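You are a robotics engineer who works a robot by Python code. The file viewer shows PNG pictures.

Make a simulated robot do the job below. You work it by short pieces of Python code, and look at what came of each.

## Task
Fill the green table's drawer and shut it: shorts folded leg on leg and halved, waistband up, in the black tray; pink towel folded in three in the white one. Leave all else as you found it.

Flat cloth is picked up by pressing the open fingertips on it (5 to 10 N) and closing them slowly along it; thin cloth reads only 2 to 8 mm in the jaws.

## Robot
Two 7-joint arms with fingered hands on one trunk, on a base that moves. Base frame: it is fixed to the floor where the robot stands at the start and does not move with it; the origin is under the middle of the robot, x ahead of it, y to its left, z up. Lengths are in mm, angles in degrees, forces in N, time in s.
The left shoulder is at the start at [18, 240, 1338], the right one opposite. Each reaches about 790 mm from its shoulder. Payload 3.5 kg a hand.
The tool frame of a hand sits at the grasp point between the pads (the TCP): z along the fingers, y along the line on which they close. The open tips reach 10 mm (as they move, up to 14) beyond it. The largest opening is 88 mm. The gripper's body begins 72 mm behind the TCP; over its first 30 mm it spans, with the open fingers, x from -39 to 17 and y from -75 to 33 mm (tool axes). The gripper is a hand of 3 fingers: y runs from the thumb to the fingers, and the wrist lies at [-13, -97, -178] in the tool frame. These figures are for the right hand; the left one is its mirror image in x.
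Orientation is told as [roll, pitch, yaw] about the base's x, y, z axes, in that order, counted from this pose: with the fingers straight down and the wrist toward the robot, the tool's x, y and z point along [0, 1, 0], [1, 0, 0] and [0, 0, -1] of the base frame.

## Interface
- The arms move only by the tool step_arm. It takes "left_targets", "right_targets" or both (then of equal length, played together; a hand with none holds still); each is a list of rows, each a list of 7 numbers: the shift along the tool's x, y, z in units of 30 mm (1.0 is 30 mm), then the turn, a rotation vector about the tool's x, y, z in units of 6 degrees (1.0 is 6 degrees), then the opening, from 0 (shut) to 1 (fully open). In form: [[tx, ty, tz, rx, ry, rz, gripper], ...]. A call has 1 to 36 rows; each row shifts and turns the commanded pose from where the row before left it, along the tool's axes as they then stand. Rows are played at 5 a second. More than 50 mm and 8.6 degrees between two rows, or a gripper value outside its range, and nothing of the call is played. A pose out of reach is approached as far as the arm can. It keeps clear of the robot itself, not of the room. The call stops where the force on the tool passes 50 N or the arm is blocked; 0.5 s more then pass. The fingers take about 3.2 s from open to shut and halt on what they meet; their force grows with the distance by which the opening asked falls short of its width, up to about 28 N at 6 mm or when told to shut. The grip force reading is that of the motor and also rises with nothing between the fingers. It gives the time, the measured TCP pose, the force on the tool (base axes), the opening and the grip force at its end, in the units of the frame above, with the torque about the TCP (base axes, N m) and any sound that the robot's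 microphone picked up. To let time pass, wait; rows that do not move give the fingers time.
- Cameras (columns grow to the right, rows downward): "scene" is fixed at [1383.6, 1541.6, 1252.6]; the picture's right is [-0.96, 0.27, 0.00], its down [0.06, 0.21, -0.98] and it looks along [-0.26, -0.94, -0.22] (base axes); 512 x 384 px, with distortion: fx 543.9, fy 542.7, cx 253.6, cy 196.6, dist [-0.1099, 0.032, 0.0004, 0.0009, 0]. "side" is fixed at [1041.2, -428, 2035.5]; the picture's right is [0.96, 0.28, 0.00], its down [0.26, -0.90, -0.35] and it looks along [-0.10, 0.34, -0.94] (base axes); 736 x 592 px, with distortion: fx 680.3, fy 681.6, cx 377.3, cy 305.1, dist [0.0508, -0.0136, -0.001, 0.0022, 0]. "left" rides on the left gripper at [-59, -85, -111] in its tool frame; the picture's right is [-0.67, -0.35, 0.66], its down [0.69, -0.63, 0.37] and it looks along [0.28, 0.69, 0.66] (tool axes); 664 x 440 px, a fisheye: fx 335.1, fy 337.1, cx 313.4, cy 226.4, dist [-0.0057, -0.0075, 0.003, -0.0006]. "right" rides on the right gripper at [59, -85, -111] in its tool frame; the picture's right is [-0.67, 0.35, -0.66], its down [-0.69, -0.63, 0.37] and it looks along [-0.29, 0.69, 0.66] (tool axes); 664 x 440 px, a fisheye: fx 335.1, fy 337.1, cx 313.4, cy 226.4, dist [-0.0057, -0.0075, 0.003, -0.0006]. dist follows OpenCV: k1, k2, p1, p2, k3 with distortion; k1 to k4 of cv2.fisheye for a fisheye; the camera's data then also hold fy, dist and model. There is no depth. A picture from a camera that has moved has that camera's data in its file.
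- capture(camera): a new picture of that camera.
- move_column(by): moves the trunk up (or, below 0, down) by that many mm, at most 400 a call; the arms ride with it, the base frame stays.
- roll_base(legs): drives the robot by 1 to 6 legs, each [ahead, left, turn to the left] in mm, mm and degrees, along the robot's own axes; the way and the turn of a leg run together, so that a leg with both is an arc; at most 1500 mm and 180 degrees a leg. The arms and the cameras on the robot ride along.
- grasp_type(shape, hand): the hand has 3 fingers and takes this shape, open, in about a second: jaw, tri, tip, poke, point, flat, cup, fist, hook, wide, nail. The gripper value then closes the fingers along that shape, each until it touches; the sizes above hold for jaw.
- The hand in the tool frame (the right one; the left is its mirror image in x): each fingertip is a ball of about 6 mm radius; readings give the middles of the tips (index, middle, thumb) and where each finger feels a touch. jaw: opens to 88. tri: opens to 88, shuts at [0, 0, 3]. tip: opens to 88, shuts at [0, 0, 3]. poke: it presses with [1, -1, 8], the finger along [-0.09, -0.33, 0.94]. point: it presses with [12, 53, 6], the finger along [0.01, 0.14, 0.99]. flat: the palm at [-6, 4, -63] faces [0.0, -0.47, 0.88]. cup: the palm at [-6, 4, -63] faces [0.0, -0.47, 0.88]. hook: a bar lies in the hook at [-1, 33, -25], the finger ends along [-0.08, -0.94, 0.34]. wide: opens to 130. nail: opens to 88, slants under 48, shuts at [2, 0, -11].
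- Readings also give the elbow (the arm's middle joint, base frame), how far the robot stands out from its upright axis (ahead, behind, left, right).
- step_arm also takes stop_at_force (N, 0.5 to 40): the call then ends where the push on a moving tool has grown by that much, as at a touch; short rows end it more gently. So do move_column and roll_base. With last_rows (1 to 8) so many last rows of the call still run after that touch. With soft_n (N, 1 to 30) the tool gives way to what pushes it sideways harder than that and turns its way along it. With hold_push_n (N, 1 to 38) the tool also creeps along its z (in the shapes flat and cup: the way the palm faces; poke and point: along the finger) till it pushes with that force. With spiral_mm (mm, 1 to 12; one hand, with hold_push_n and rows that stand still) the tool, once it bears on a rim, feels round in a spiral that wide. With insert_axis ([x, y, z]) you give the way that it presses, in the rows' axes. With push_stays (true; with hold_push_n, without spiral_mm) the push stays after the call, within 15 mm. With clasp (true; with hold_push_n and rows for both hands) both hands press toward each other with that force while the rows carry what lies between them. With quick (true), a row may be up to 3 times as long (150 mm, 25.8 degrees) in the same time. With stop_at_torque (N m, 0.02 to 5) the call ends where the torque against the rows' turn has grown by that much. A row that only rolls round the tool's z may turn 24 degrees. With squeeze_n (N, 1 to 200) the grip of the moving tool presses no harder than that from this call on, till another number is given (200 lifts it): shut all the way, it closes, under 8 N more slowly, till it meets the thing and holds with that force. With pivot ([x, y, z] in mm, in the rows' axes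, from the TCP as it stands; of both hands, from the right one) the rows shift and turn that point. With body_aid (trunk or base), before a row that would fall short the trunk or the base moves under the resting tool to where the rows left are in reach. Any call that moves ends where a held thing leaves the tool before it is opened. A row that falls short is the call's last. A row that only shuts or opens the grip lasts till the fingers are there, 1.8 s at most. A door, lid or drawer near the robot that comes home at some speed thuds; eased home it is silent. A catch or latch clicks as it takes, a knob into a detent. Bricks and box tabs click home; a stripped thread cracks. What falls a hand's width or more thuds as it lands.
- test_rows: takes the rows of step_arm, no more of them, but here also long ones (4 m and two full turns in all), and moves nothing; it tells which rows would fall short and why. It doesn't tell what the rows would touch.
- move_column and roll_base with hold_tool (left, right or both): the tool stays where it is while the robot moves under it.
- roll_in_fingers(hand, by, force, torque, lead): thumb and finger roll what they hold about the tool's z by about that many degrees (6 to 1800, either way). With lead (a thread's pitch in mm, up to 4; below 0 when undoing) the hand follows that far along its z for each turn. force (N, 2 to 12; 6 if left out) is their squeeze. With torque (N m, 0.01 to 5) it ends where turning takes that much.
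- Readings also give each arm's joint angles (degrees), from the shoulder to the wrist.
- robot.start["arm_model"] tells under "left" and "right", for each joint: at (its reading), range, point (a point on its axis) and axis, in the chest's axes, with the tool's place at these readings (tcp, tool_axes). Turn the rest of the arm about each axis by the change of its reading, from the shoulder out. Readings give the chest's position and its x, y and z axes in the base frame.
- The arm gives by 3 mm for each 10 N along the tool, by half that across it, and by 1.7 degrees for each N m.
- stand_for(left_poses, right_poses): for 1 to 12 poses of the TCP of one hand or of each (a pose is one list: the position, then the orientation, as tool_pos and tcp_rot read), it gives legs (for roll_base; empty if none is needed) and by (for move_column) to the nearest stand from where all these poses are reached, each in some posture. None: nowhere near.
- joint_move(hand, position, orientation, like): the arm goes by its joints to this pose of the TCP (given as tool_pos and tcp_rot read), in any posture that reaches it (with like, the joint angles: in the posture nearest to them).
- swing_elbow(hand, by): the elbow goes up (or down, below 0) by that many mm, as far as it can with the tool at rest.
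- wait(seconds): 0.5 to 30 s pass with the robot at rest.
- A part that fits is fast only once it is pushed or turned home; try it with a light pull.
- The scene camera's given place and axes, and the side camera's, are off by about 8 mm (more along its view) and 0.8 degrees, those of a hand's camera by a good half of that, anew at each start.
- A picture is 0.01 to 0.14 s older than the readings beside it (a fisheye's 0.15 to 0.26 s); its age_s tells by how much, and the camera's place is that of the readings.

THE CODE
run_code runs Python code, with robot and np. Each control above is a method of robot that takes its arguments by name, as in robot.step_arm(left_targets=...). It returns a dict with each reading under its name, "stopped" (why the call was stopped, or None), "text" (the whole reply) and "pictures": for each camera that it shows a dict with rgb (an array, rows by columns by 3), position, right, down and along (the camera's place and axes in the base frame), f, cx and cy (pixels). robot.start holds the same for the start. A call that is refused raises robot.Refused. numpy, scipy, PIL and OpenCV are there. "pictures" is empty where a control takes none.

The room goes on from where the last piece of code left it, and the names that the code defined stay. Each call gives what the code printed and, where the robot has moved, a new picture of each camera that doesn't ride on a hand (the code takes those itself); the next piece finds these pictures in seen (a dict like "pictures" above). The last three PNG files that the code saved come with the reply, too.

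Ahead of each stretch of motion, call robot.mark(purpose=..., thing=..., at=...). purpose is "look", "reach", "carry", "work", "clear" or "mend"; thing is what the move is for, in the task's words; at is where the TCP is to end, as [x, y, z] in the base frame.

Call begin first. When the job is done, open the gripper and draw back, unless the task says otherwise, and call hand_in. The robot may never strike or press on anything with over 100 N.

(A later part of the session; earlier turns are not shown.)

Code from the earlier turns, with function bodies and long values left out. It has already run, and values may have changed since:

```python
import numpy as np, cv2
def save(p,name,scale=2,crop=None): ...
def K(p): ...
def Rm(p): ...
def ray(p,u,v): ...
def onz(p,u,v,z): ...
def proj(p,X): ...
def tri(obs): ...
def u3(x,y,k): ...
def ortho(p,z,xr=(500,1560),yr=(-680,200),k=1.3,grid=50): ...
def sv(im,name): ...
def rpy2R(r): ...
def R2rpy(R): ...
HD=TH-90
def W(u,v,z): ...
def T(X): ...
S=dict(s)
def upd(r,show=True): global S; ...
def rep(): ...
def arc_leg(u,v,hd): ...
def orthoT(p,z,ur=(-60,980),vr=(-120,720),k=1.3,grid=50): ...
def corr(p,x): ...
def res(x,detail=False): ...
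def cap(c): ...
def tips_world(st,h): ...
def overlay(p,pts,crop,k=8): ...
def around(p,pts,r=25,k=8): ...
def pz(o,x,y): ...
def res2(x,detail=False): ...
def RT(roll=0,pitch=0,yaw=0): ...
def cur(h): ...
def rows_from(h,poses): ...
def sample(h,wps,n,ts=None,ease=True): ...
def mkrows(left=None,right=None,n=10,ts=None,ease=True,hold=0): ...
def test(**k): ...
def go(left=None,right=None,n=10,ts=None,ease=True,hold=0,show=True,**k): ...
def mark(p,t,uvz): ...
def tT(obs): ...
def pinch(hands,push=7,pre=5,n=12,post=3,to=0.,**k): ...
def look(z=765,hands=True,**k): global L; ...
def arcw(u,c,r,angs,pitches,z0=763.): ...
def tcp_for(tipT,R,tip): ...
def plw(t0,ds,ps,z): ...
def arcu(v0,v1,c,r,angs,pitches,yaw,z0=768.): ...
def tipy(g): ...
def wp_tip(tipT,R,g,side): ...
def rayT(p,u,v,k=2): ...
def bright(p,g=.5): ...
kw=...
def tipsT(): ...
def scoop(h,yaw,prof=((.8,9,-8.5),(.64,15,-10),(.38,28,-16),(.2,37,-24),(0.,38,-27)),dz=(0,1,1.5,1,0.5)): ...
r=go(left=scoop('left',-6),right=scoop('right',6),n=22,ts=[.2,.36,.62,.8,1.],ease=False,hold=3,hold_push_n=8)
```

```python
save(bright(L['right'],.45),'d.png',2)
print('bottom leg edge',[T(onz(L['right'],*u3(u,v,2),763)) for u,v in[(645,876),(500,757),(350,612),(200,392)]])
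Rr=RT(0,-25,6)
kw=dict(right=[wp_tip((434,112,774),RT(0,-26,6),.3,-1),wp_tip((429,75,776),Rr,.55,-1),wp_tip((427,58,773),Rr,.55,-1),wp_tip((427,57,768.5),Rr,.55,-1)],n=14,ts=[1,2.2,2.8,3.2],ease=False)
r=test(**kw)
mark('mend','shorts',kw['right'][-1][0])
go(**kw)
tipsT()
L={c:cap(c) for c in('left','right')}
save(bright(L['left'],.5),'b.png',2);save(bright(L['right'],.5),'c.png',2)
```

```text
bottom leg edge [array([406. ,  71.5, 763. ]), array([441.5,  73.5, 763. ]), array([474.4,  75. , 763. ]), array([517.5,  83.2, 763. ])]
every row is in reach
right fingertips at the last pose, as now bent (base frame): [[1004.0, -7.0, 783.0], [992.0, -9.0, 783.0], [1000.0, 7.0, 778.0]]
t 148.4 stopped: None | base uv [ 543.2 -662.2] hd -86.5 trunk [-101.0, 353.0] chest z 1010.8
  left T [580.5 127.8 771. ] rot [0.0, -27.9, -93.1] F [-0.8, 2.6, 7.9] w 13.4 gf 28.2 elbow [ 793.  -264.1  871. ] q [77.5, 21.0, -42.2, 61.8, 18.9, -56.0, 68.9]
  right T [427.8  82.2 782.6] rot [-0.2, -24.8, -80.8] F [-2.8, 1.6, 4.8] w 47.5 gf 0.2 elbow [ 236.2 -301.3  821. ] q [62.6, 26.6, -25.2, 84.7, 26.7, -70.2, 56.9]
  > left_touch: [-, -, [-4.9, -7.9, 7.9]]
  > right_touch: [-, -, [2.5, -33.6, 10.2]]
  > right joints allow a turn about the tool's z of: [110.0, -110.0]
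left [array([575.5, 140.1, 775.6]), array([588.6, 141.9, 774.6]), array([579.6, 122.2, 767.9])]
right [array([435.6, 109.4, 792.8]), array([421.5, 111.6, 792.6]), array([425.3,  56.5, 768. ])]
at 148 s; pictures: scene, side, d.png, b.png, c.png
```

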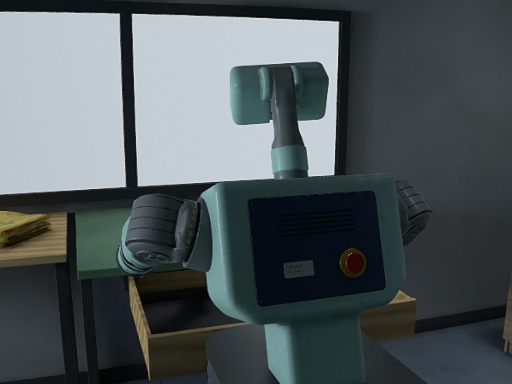

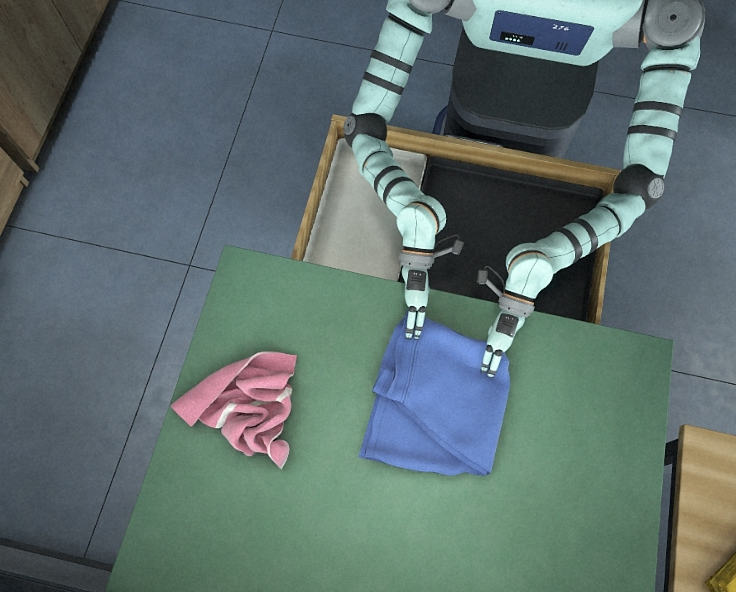

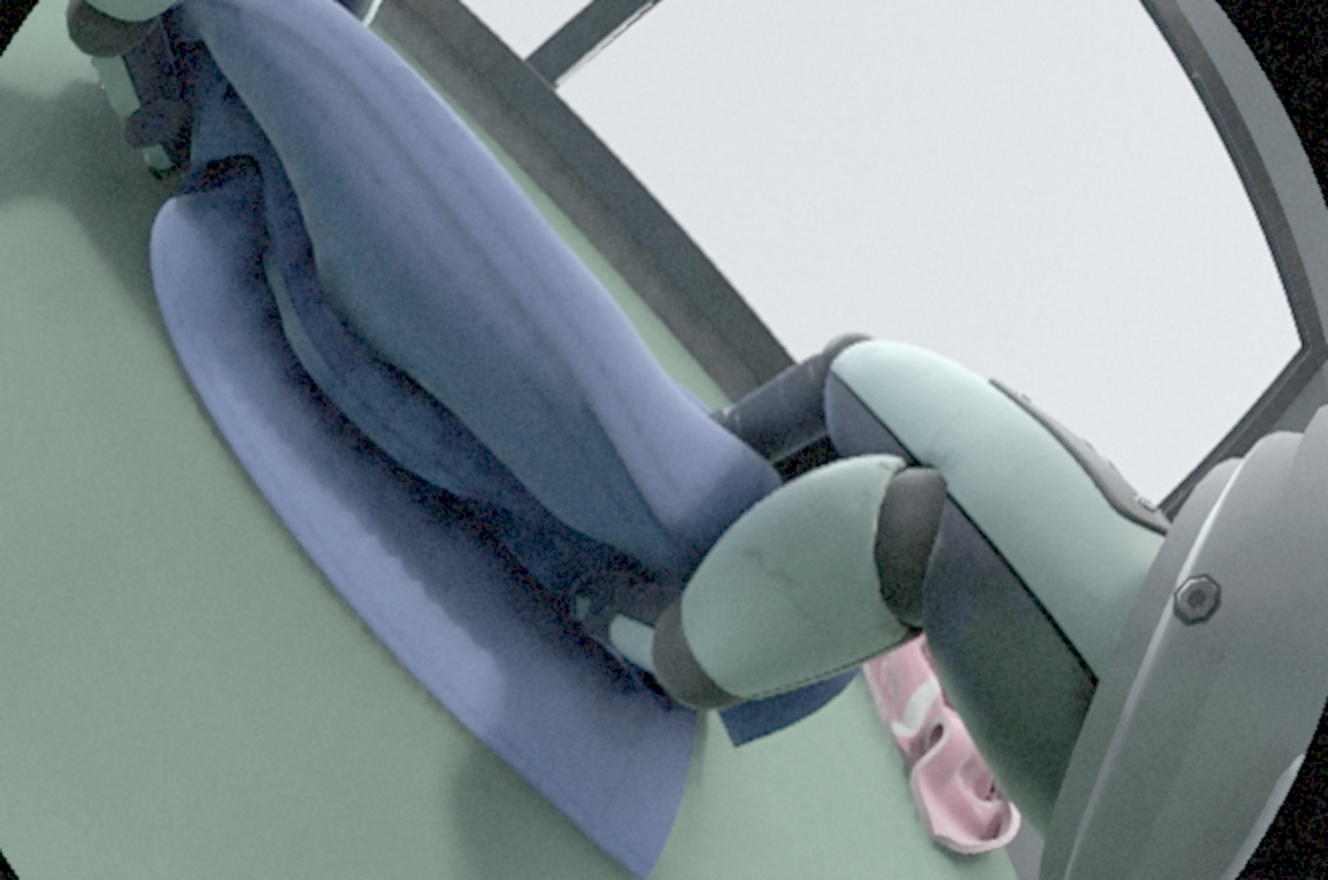

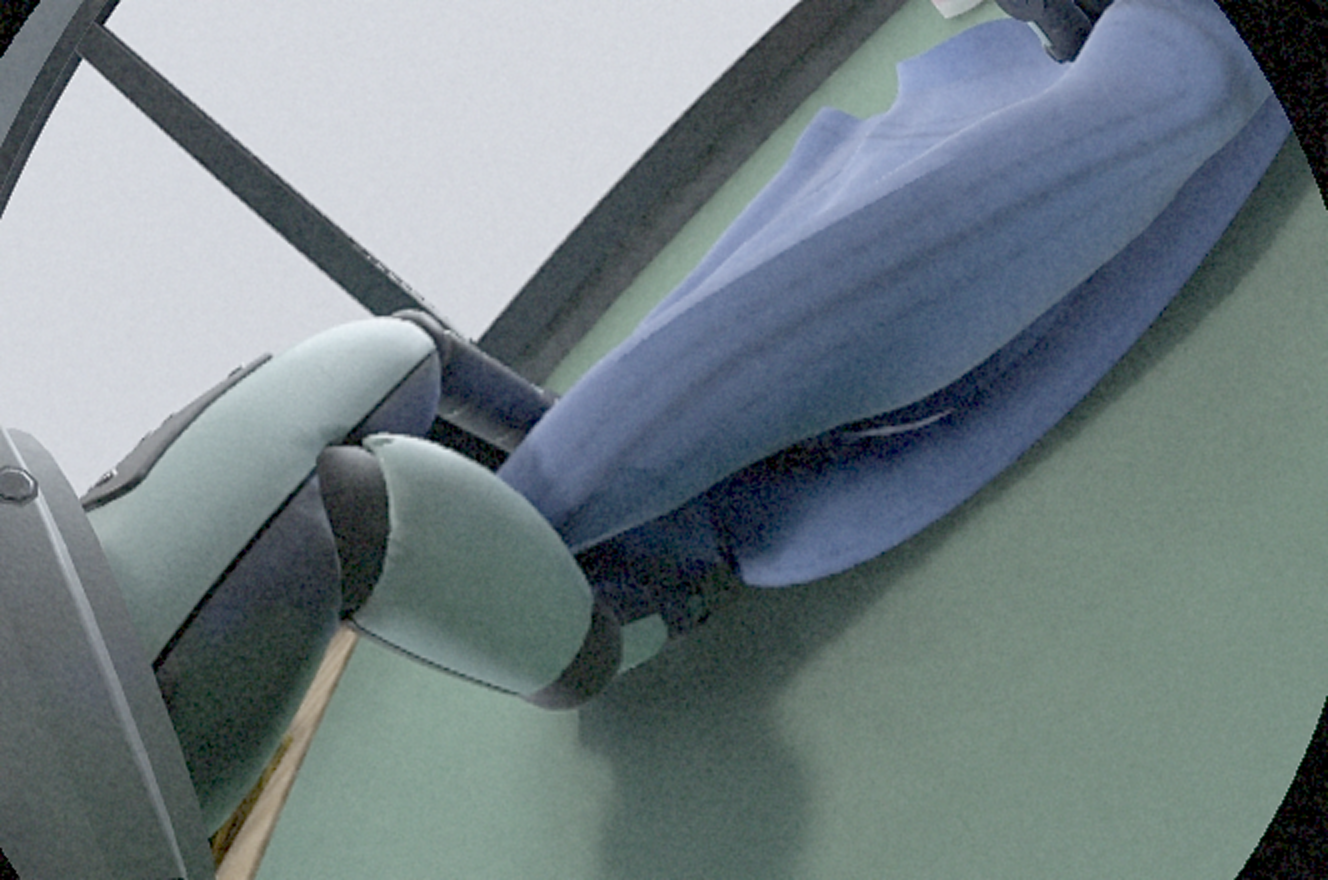

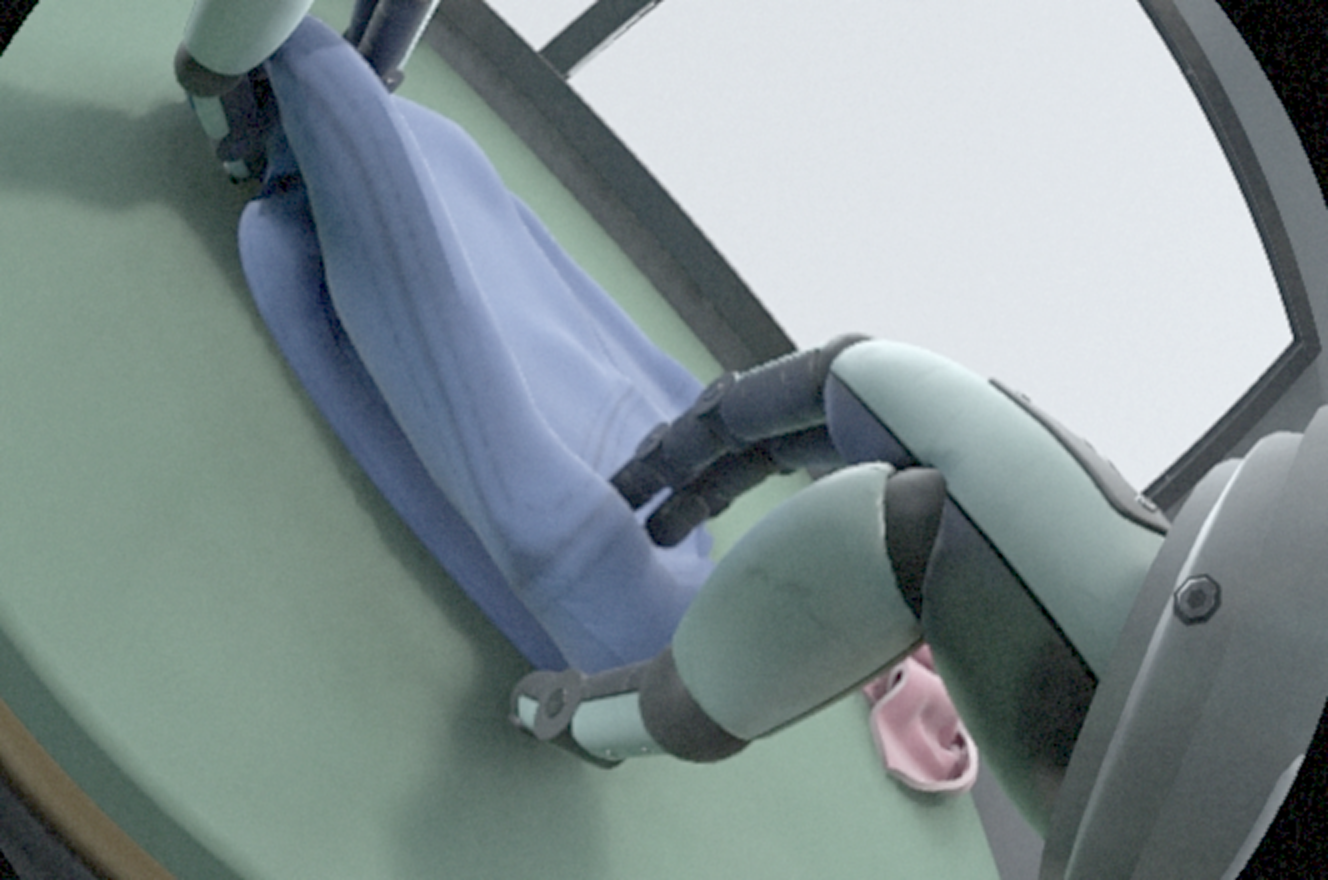

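```python
p=T(S['right_tool_pos']); n6=np.array([np.sin(np.radians(6)),np.cos(np.radians(6)),0])
mark('mend','shorts',p+50*n6)
go(right=[(p+50*n6+[0,0,-.5],Rr,.55)],n=12,ease=False,hold_push_n=9)
tipsT()
L={c:cap(c) for c in('left','right','side')}
sv(orthoT(L['side'],770,vr=(-100,460),ur=(250,750),k=2),'a.png')
save(bright(L['left'],.5),'b.png',2);save(bright(L['right'],.5),'c.png',2)
```

```text
t 151.3 stopped: None | base uv [ 543.2 -662.2] hd -86.5 trunk [-101.0, 353.0] chest z 1010.7
  left T [580.5 128.  770.9] rot [0.0, -27.9, -93.1] F [-0.7, 2.4, 8.0] w 13.2 gf 28.4 elbow [ 793.  -264.1  871. ] q [77.5, 21.0, -42.2, 61.7, 18.9, -56.1, 68.9]
  right T [433.4 132.1 782.7] rot [-0.1, -24.7, -80.8] F [-3.2, 4.0, 3.2] w 47.7 gf 0.0 elbow [ 261.7 -273.8  852. ] q [71.1, 24.2, -26.6, 67.5, 26.2, -60.1, 51.9]
  > left_touch: [-, -, [-5.0, -8.2, 7.8]]
  > right_touch: [-, -, [2.8, -34.0, 10.0]]
  > right joints allow a turn about the tool's z of: [70.0, -70.0]
left [array([575.5, 140.3, 775.5]), array([587.9, 141.8, 774.2]), array([579.6, 122.4, 767.8])]
right [array([441.2, 159.3, 792.9]), array([427.1, 161.5, 792.7]), array([430.5, 105.6, 768.4])]
at 151 s; pictures: scene, side, a.png, b.png, c.png
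```

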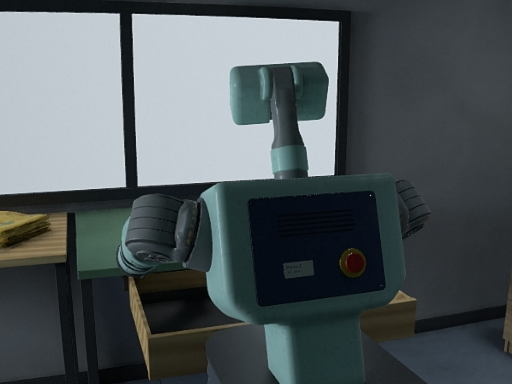

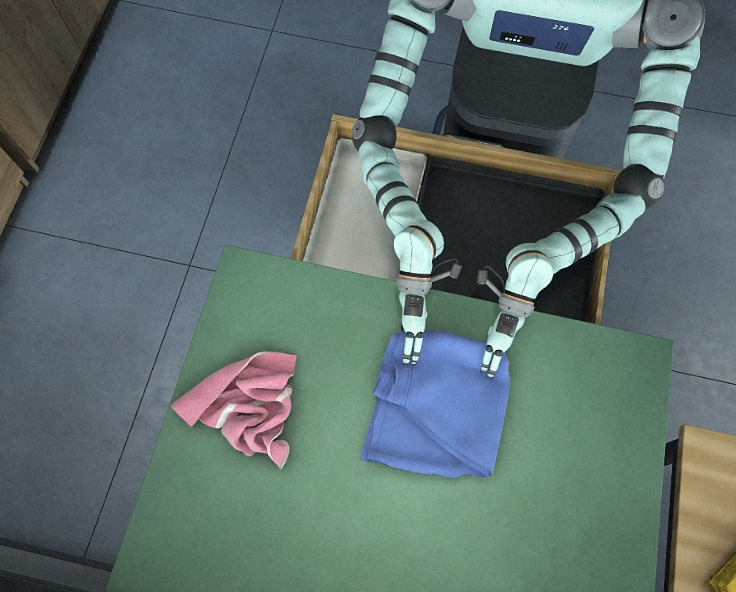

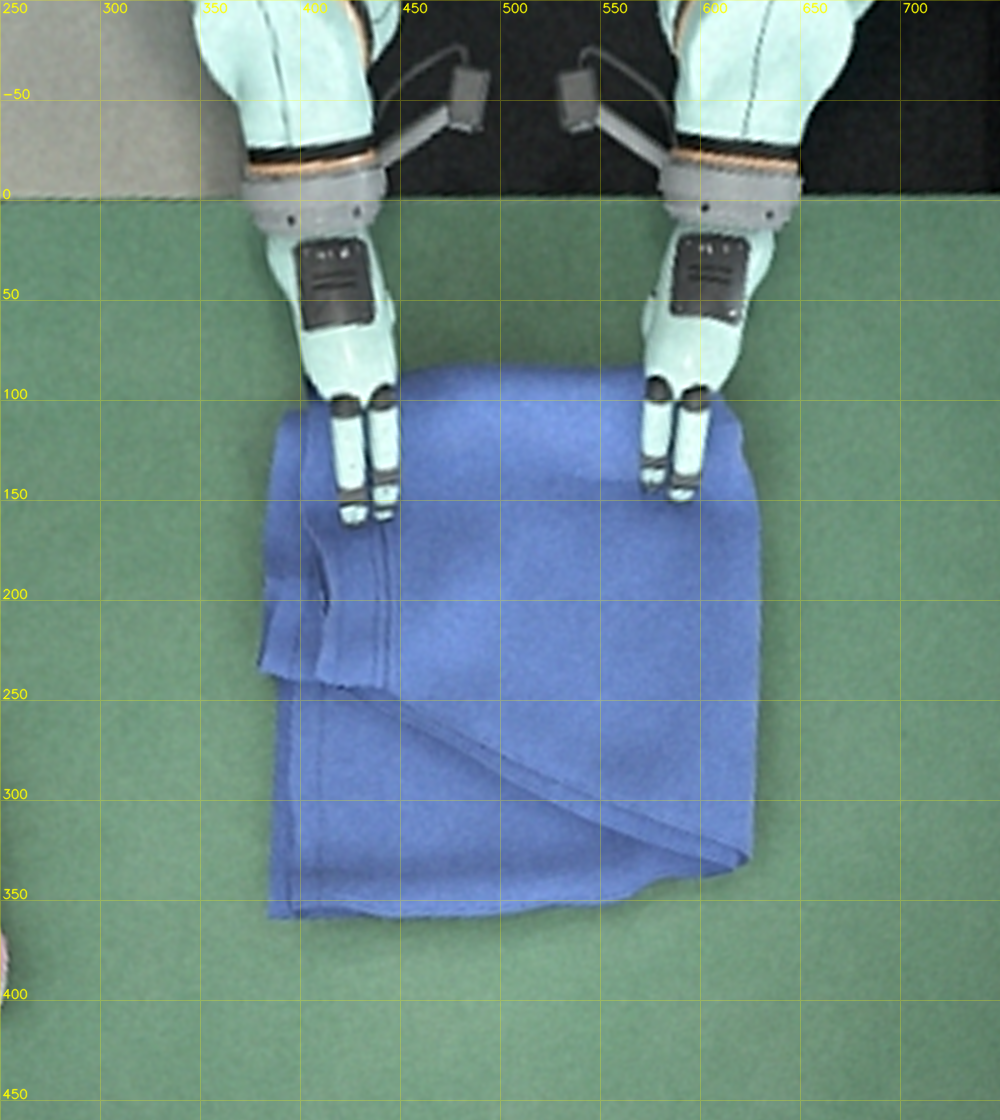

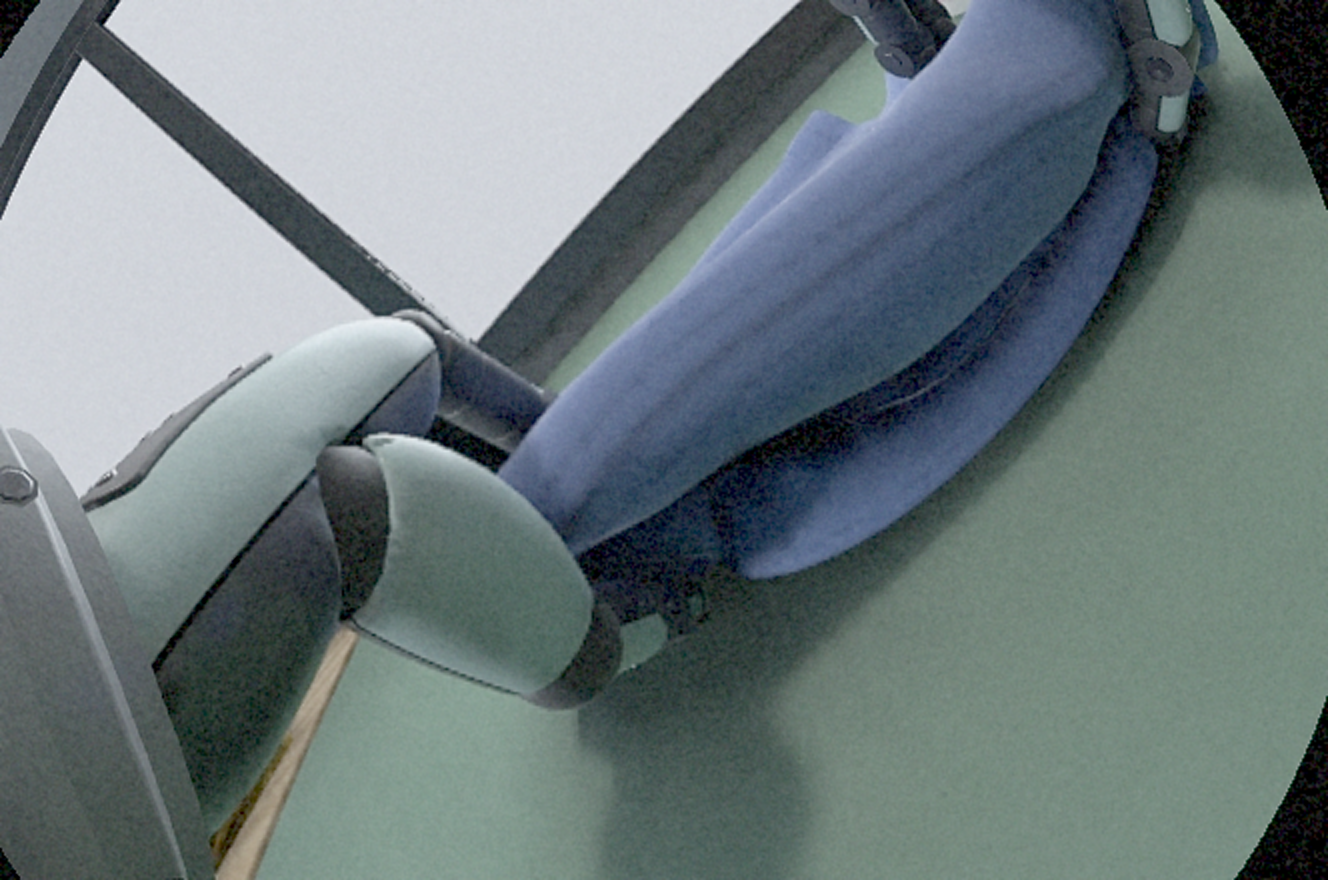

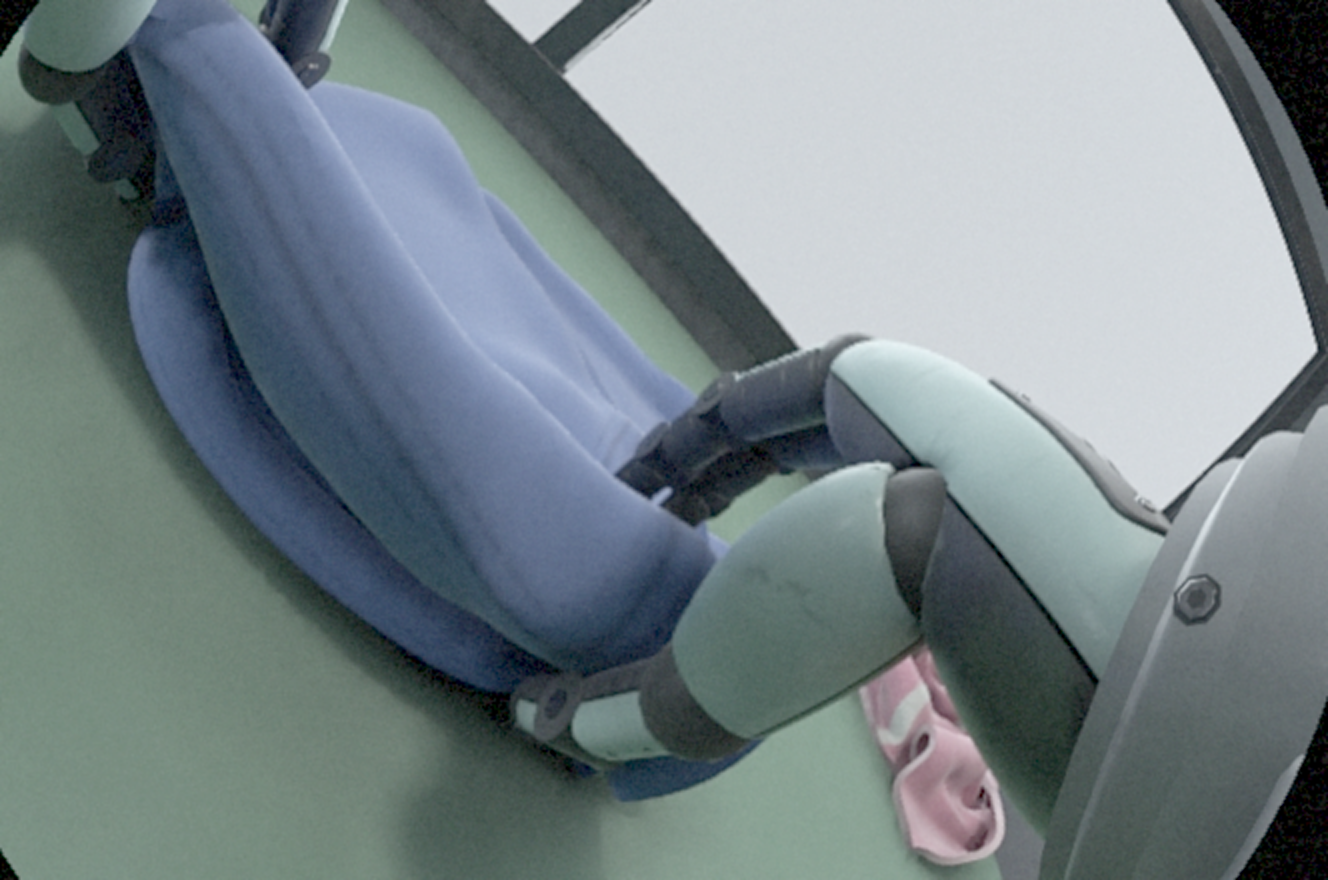

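```python
def wth(tipT,R,g,yz): return (tcp_for(tipT,R,[0,yz[0],yz[1]]),R,g)
kw=dict(right=[wth((431.5,116,767.8),RT(0,-27,6),.35,(-18,2)),wth((432.5,125,767.5),RT(0,-29,6),.2,(-8.5,.5)),wth((433,128,768),RT(0,-30,6),0,(-5,.5))],n=15,ts=[.2,.35,.55],ease=False,hold=3)
mark('mend','shorts',kw['right'][-1][0])
go(**kw)
tipsT()
L={c:cap(c) for c in('left','right','side')}
sv(orthoT(L['side'],770,vr=(-100,460),ur=(250,750),k=2),'a.png')
save(bright(L['left'],.5),'b.png',2);save(bright(L['right'],.5),'c.png',2)
```

```text
t 154.9 stopped: None | base uv [ 543.2 -662.2] hd -86.5 trunk [-101.0, 353.0] chest z 1010.8
  left T [580.4 127.9 771. ] rot [0.0, -27.9, -93.1] F [-0.1, 0.6, 7.1] w 13.0 gf 28.2 elbow [ 791.9 -263.2  871. ] q [77.5, 20.9, -42.3, 61.5, 18.8, -55.8, 68.9]
  right T [432.5 131.9 775. ] rot [0.2, -30.6, -81.1] F [-3.9, 1.7, 10.9] w 11.7 gf 27.8 elbow [ 257.4 -286.1  836. ] q [67.5, 24.0, -26.9, 69.4, 16.6, -52.9, 54.9]
  > left_touch: [-, -, [-5.0, -7.6, 8.3]]
  > right joints allow a turn about the tool's z of: [80.0, -40.0]
left [array([575.4, 140.2, 775.6]), array([587.8, 141.7, 774.3]), array([579.5, 122.3, 767.9])]
right [array([442. , 143.4, 778.4]), array([426. , 146.1, 779. ]), array([432.5, 127.7, 772.6])]
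at 155 s; pictures: scene, side, a.png, b.png, c.png
```

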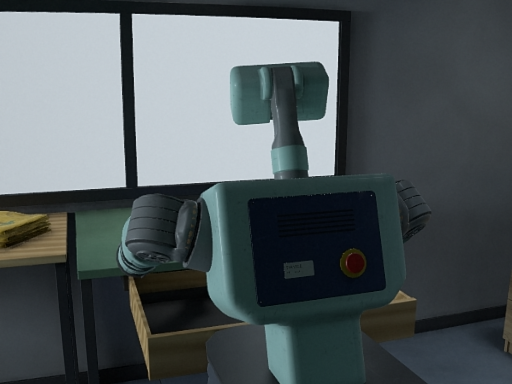

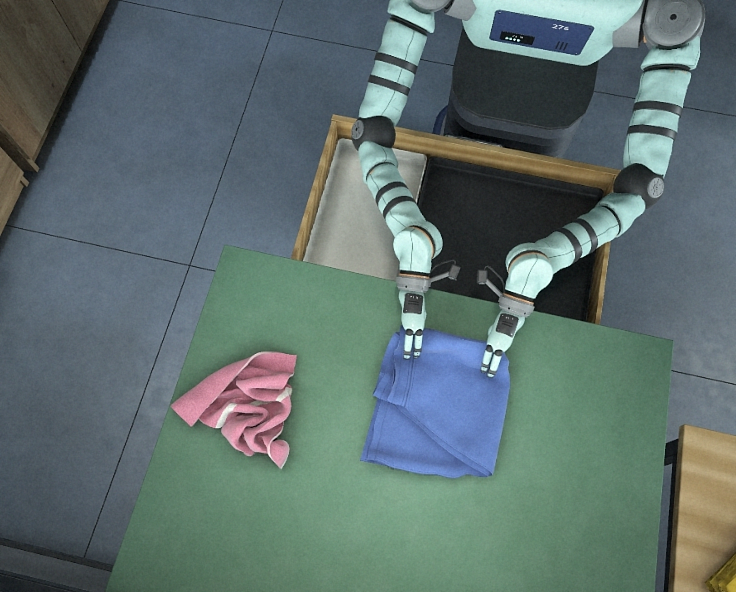

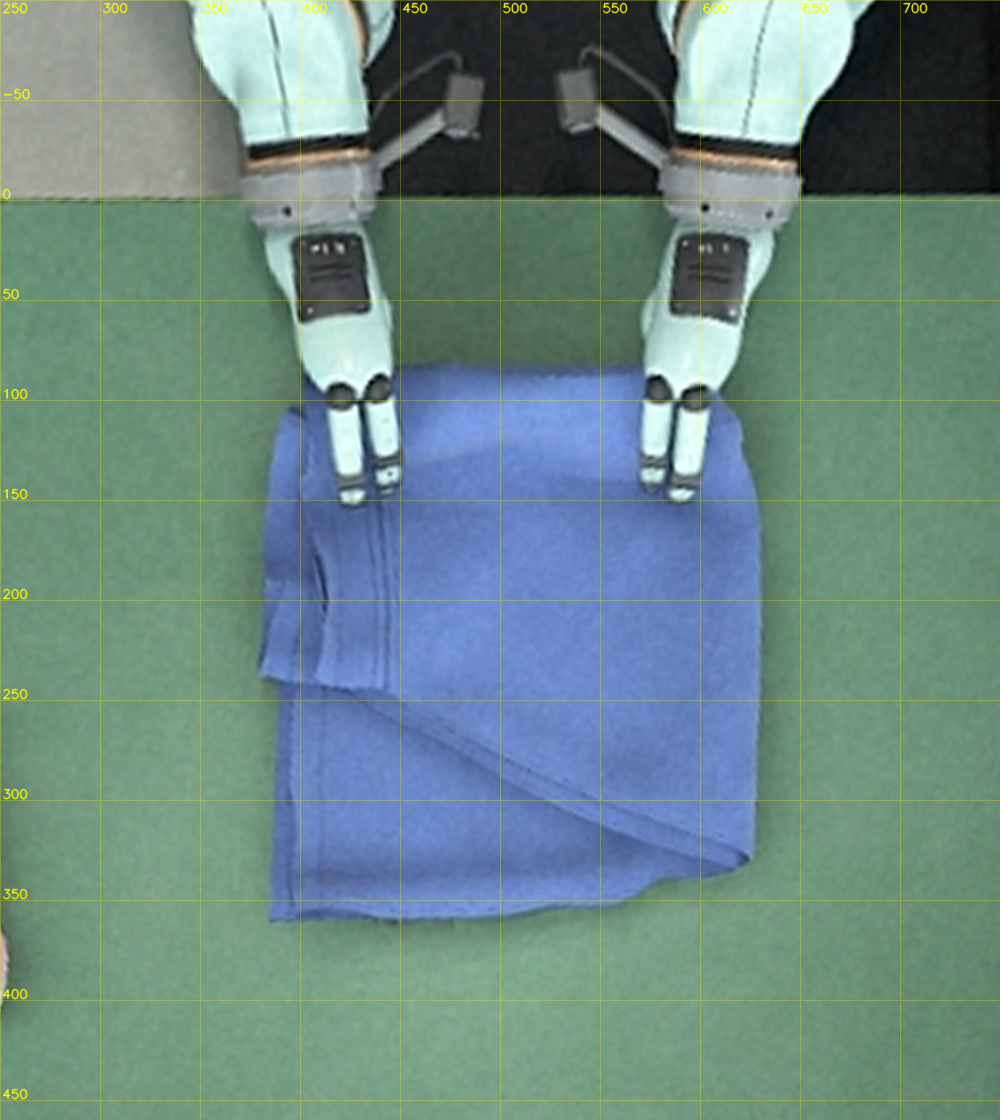

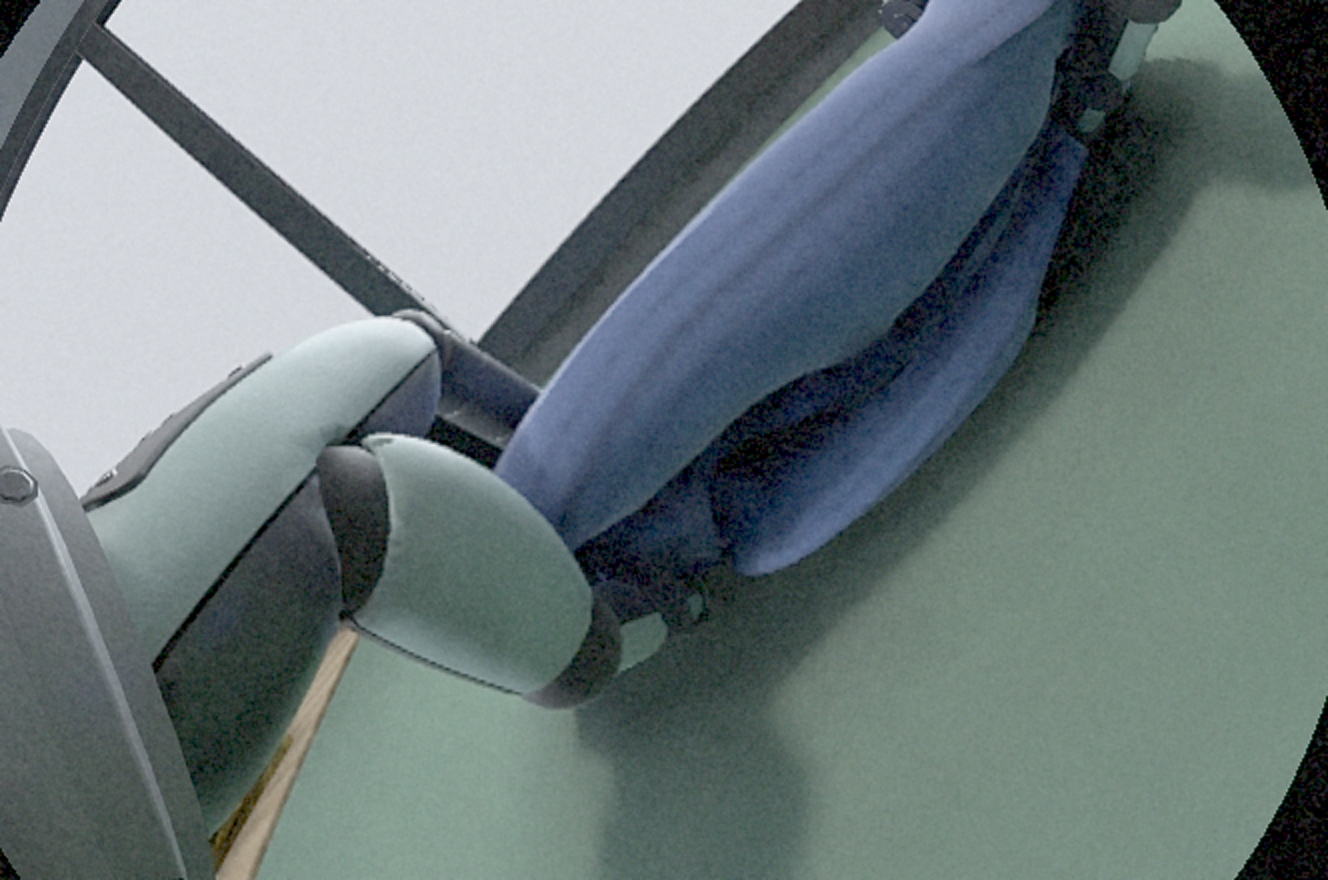

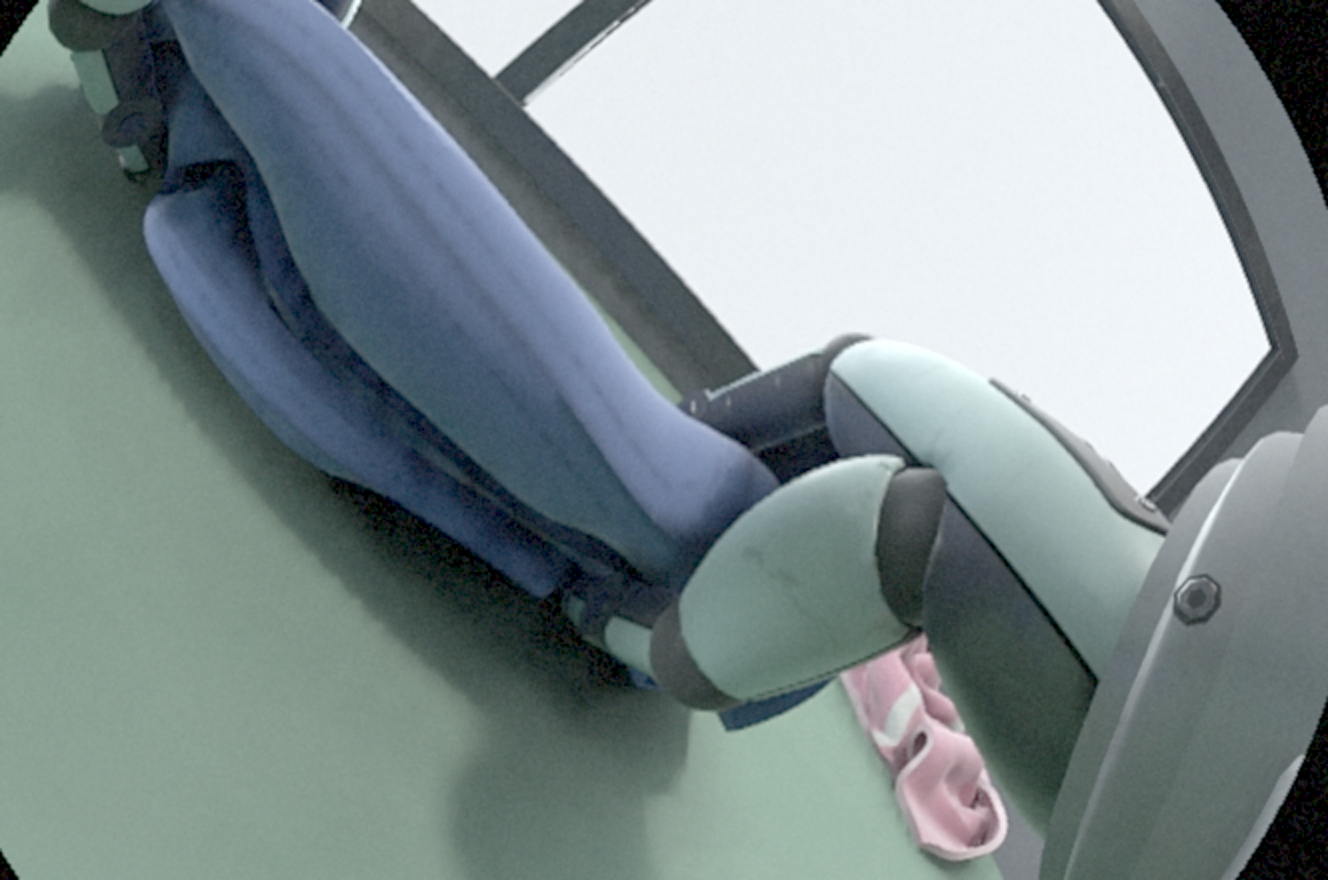

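```python
kw=dict(left=[((580,122,795),RT(0,-28,-6)),((582,100,835),RT(0,-27,-6))],right=[((433,126,798),RT(0,-29,6)),((435,104,837),RT(0,-27,6))],n=8)
mark('carry','shorts',(435,104,837))
go(**kw)
def look2(z=770,g=.55,**k):
    global L
    L={c:cap(c) for c in('left','right','side','scene')}
    sv(orthoT(L['side'],z,**k),'a.png'); save(bright(L['left'],g),'b.png',2);save(bright(L['right'],g),'c.png',2)
look2(vr=(-100,460),ur=(250,750),k=2)
```

```text
t 156.9 stopped: None | base uv [ 543.2 -662.2] hd -86.5 trunk [-101.0, 353.0] chest z 1010.4
  left T [583.6 101.2 831.2] rot [0.3, -26.8, -92.4] F [0.0, 1.4, -1.2] w 8.1 gf 27.8 elbow [ 809.  -263.3  874. ] q [76.8, 23.7, -36.4, 76.7, 27.4, -73.7, 68.9]
  right T [435.2 106.2 831.2] rot [0.2, -27.1, -80.7] F [-3.1, 0.9, -1.9] w 8.6 gf 28.5 elbow [ 250.1 -281.5  844. ] q [68.4, 25.4, -22.5, 81.8, 28.5, -71.5, 54.4]
  > left joints allow a turn about the tool's z of: [90.0, -80.0]
  > right joints allow a turn about the tool's z of: [100.0, -100.0]
at 158 s; pictures: scene, side, a.png, b.png, c.png
```

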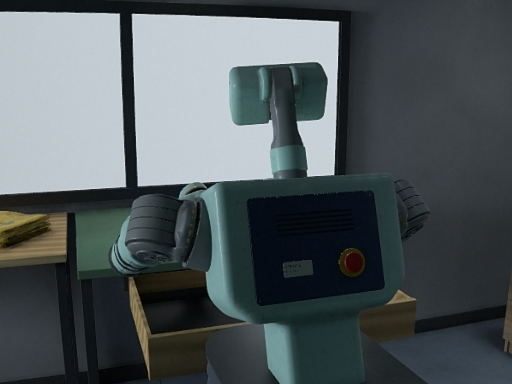

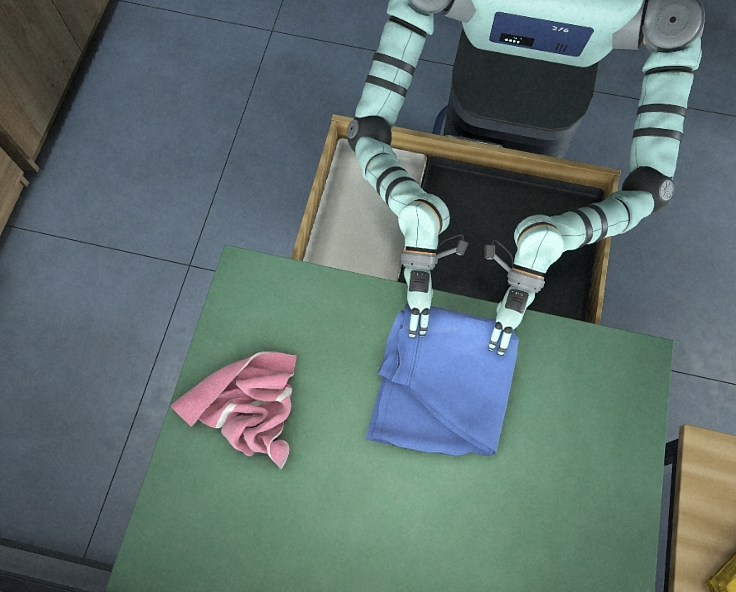

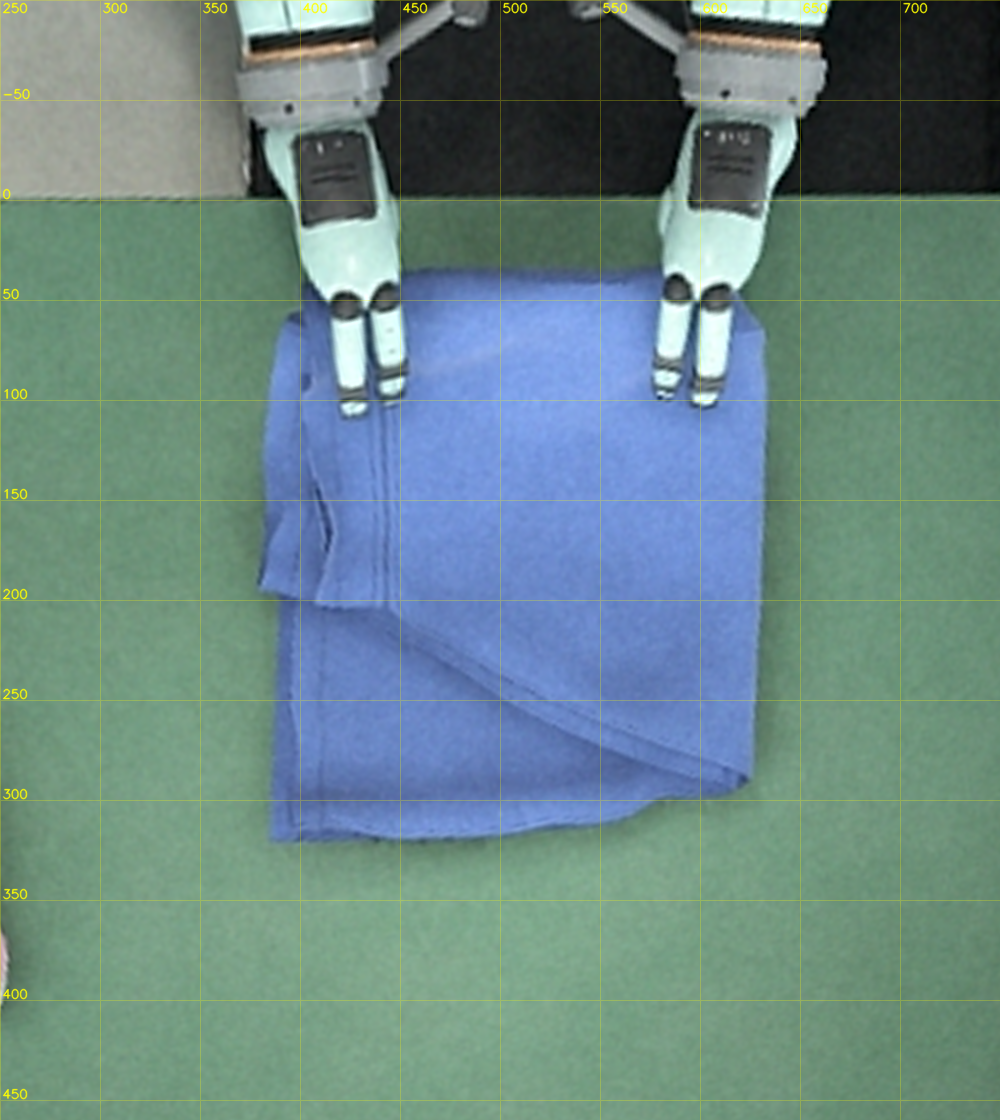

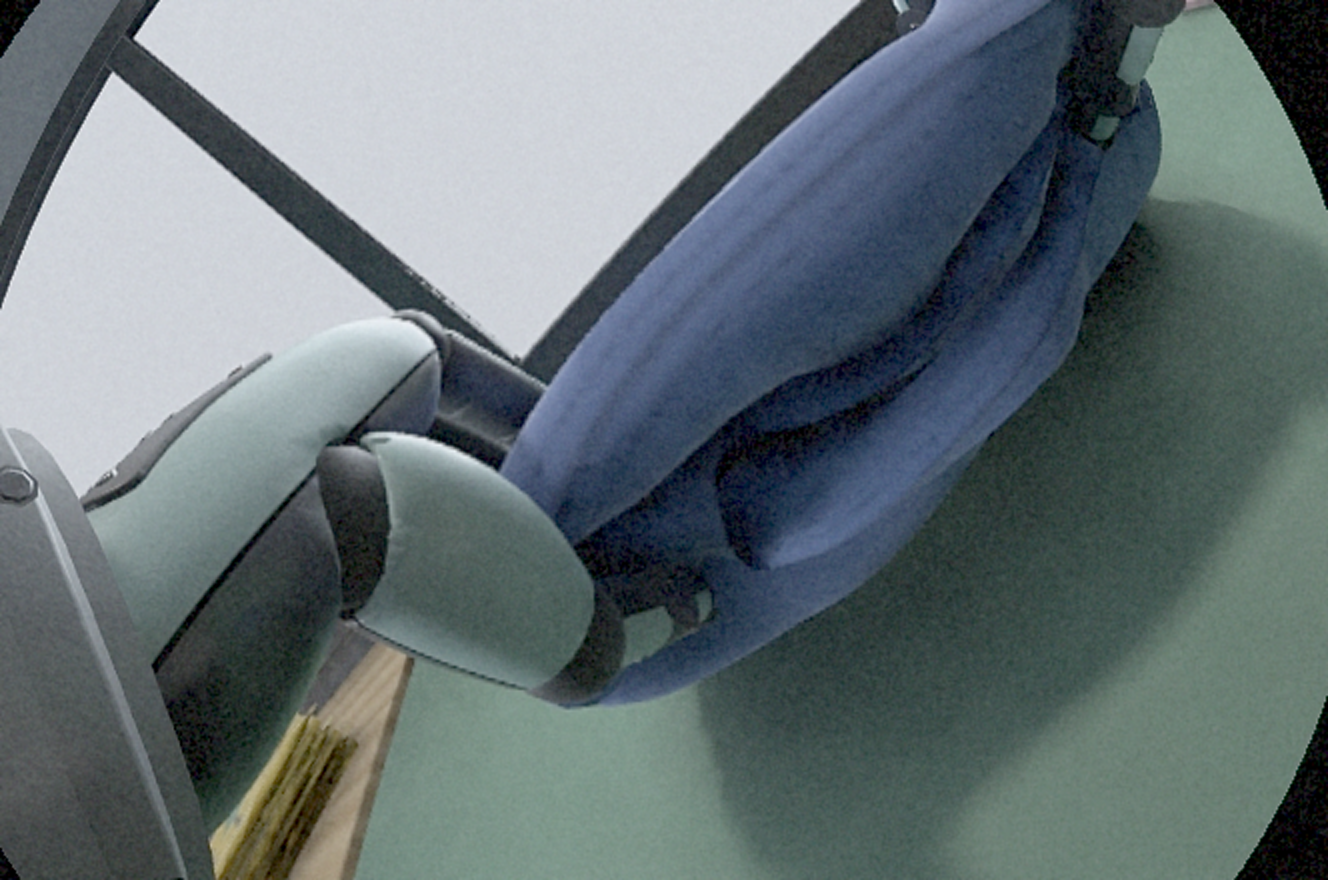

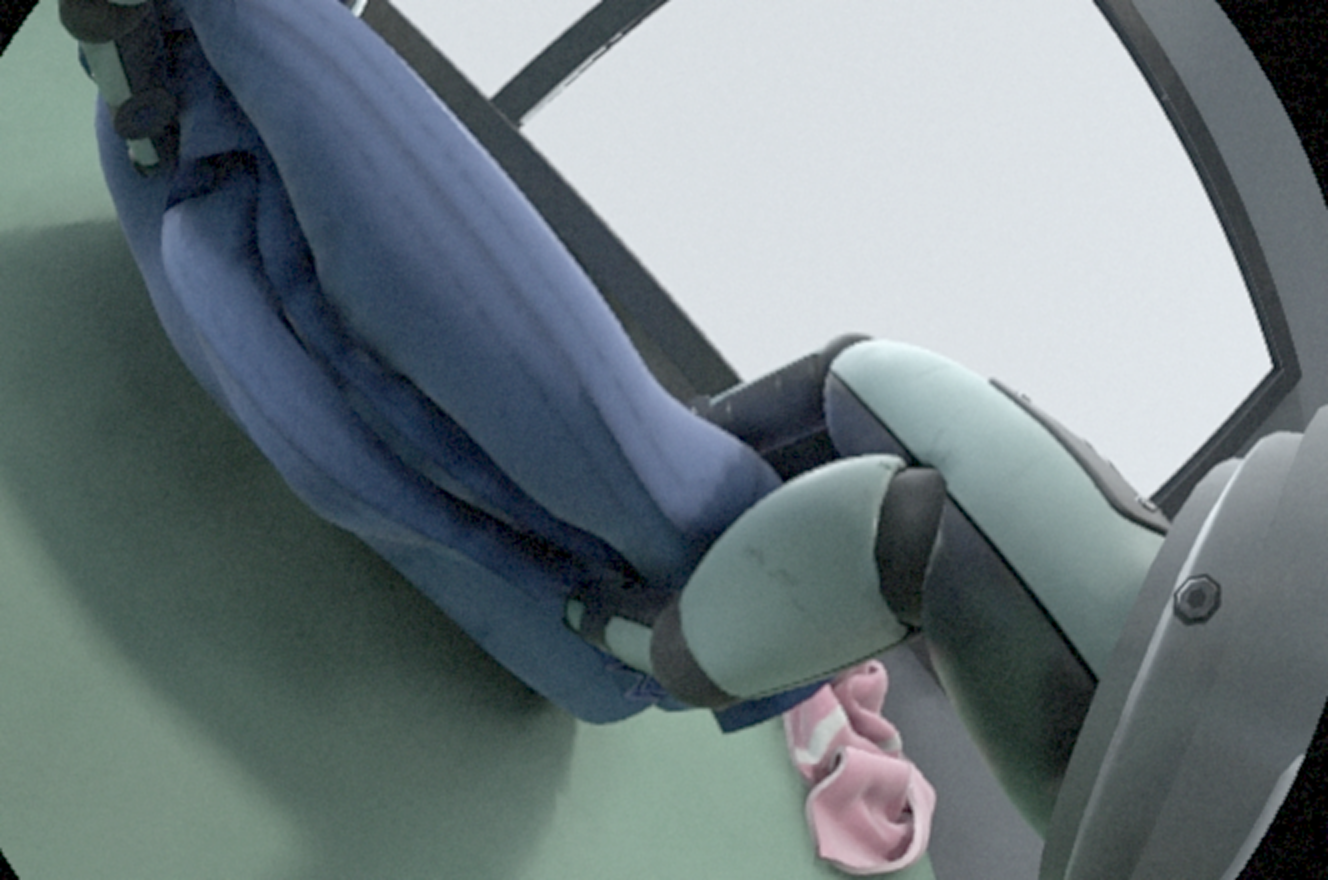

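```python
def both(du,v,z,p): return ((583+du,v-2,z),RT(0,p,-6)),((435+du,v+2,z),RT(0,p,6))
wl,wr=zip(*[both(18,45,905,-24),both(48,-25,970,-18),both(66,-68,965,-15),both(68,-72,895,-15)])
kw=dict(left=list(wl),right=list(wr),n=22,ts=[1,2.1,3,4])
r=test(**kw)
if 'every row' in r['text']:
    mark('carry','shorts',(503,-255,672))
    go(**kw)
    look2(z=660,vr=(-460,100),ur=(250,850),k=2,g=.6)
```

```text
every row is in reach
left fingertips at the last pose, as now bent (base frame): [[1208.0, 161.0, 894.0], [1224.0, 162.0, 894.0], [1212.0, 180.0, 891.0]]
right fingertips at the last pose, as now bent (base frame): [[1076.0, 152.0, 896.0], [1060.0, 148.0, 896.0], [1067.0, 167.0, 893.0]]
t 163.3 stopped: None | base uv [ 543.2 -662.2] hd -86.5 trunk [-101.0, 353.0] chest z 1010.7
  left T [652.2 -72.7 893.9] rot [-0.2, -14.9, -92.8] F [2.2, 1.0, -3.7] w 7.7 gf 27.6 elbow [ 868.9 -296.   844. ] q [65.5, 31.1, -20.3, 121.4, 68.5, -131.3, 89.2]
  right T [504.4 -69.7 895.2] rot [0.0, -14.6, -80.8] F [-2.3, 0.5, 0.1] w 8.1 gf 27.8 elbow [ 296.2 -281.9  835. ] q [69.4, 16.7, -23.2, 114.6, 60.3, -138.0, 91.2]
  > left joints allow a turn about the tool's z of: [160.0, -20.0]
  > right joints allow a turn about the tool's z of: [50.0, -160.0]
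at 164 s; pictures: scene, side, a.png, b.png, c.png
```

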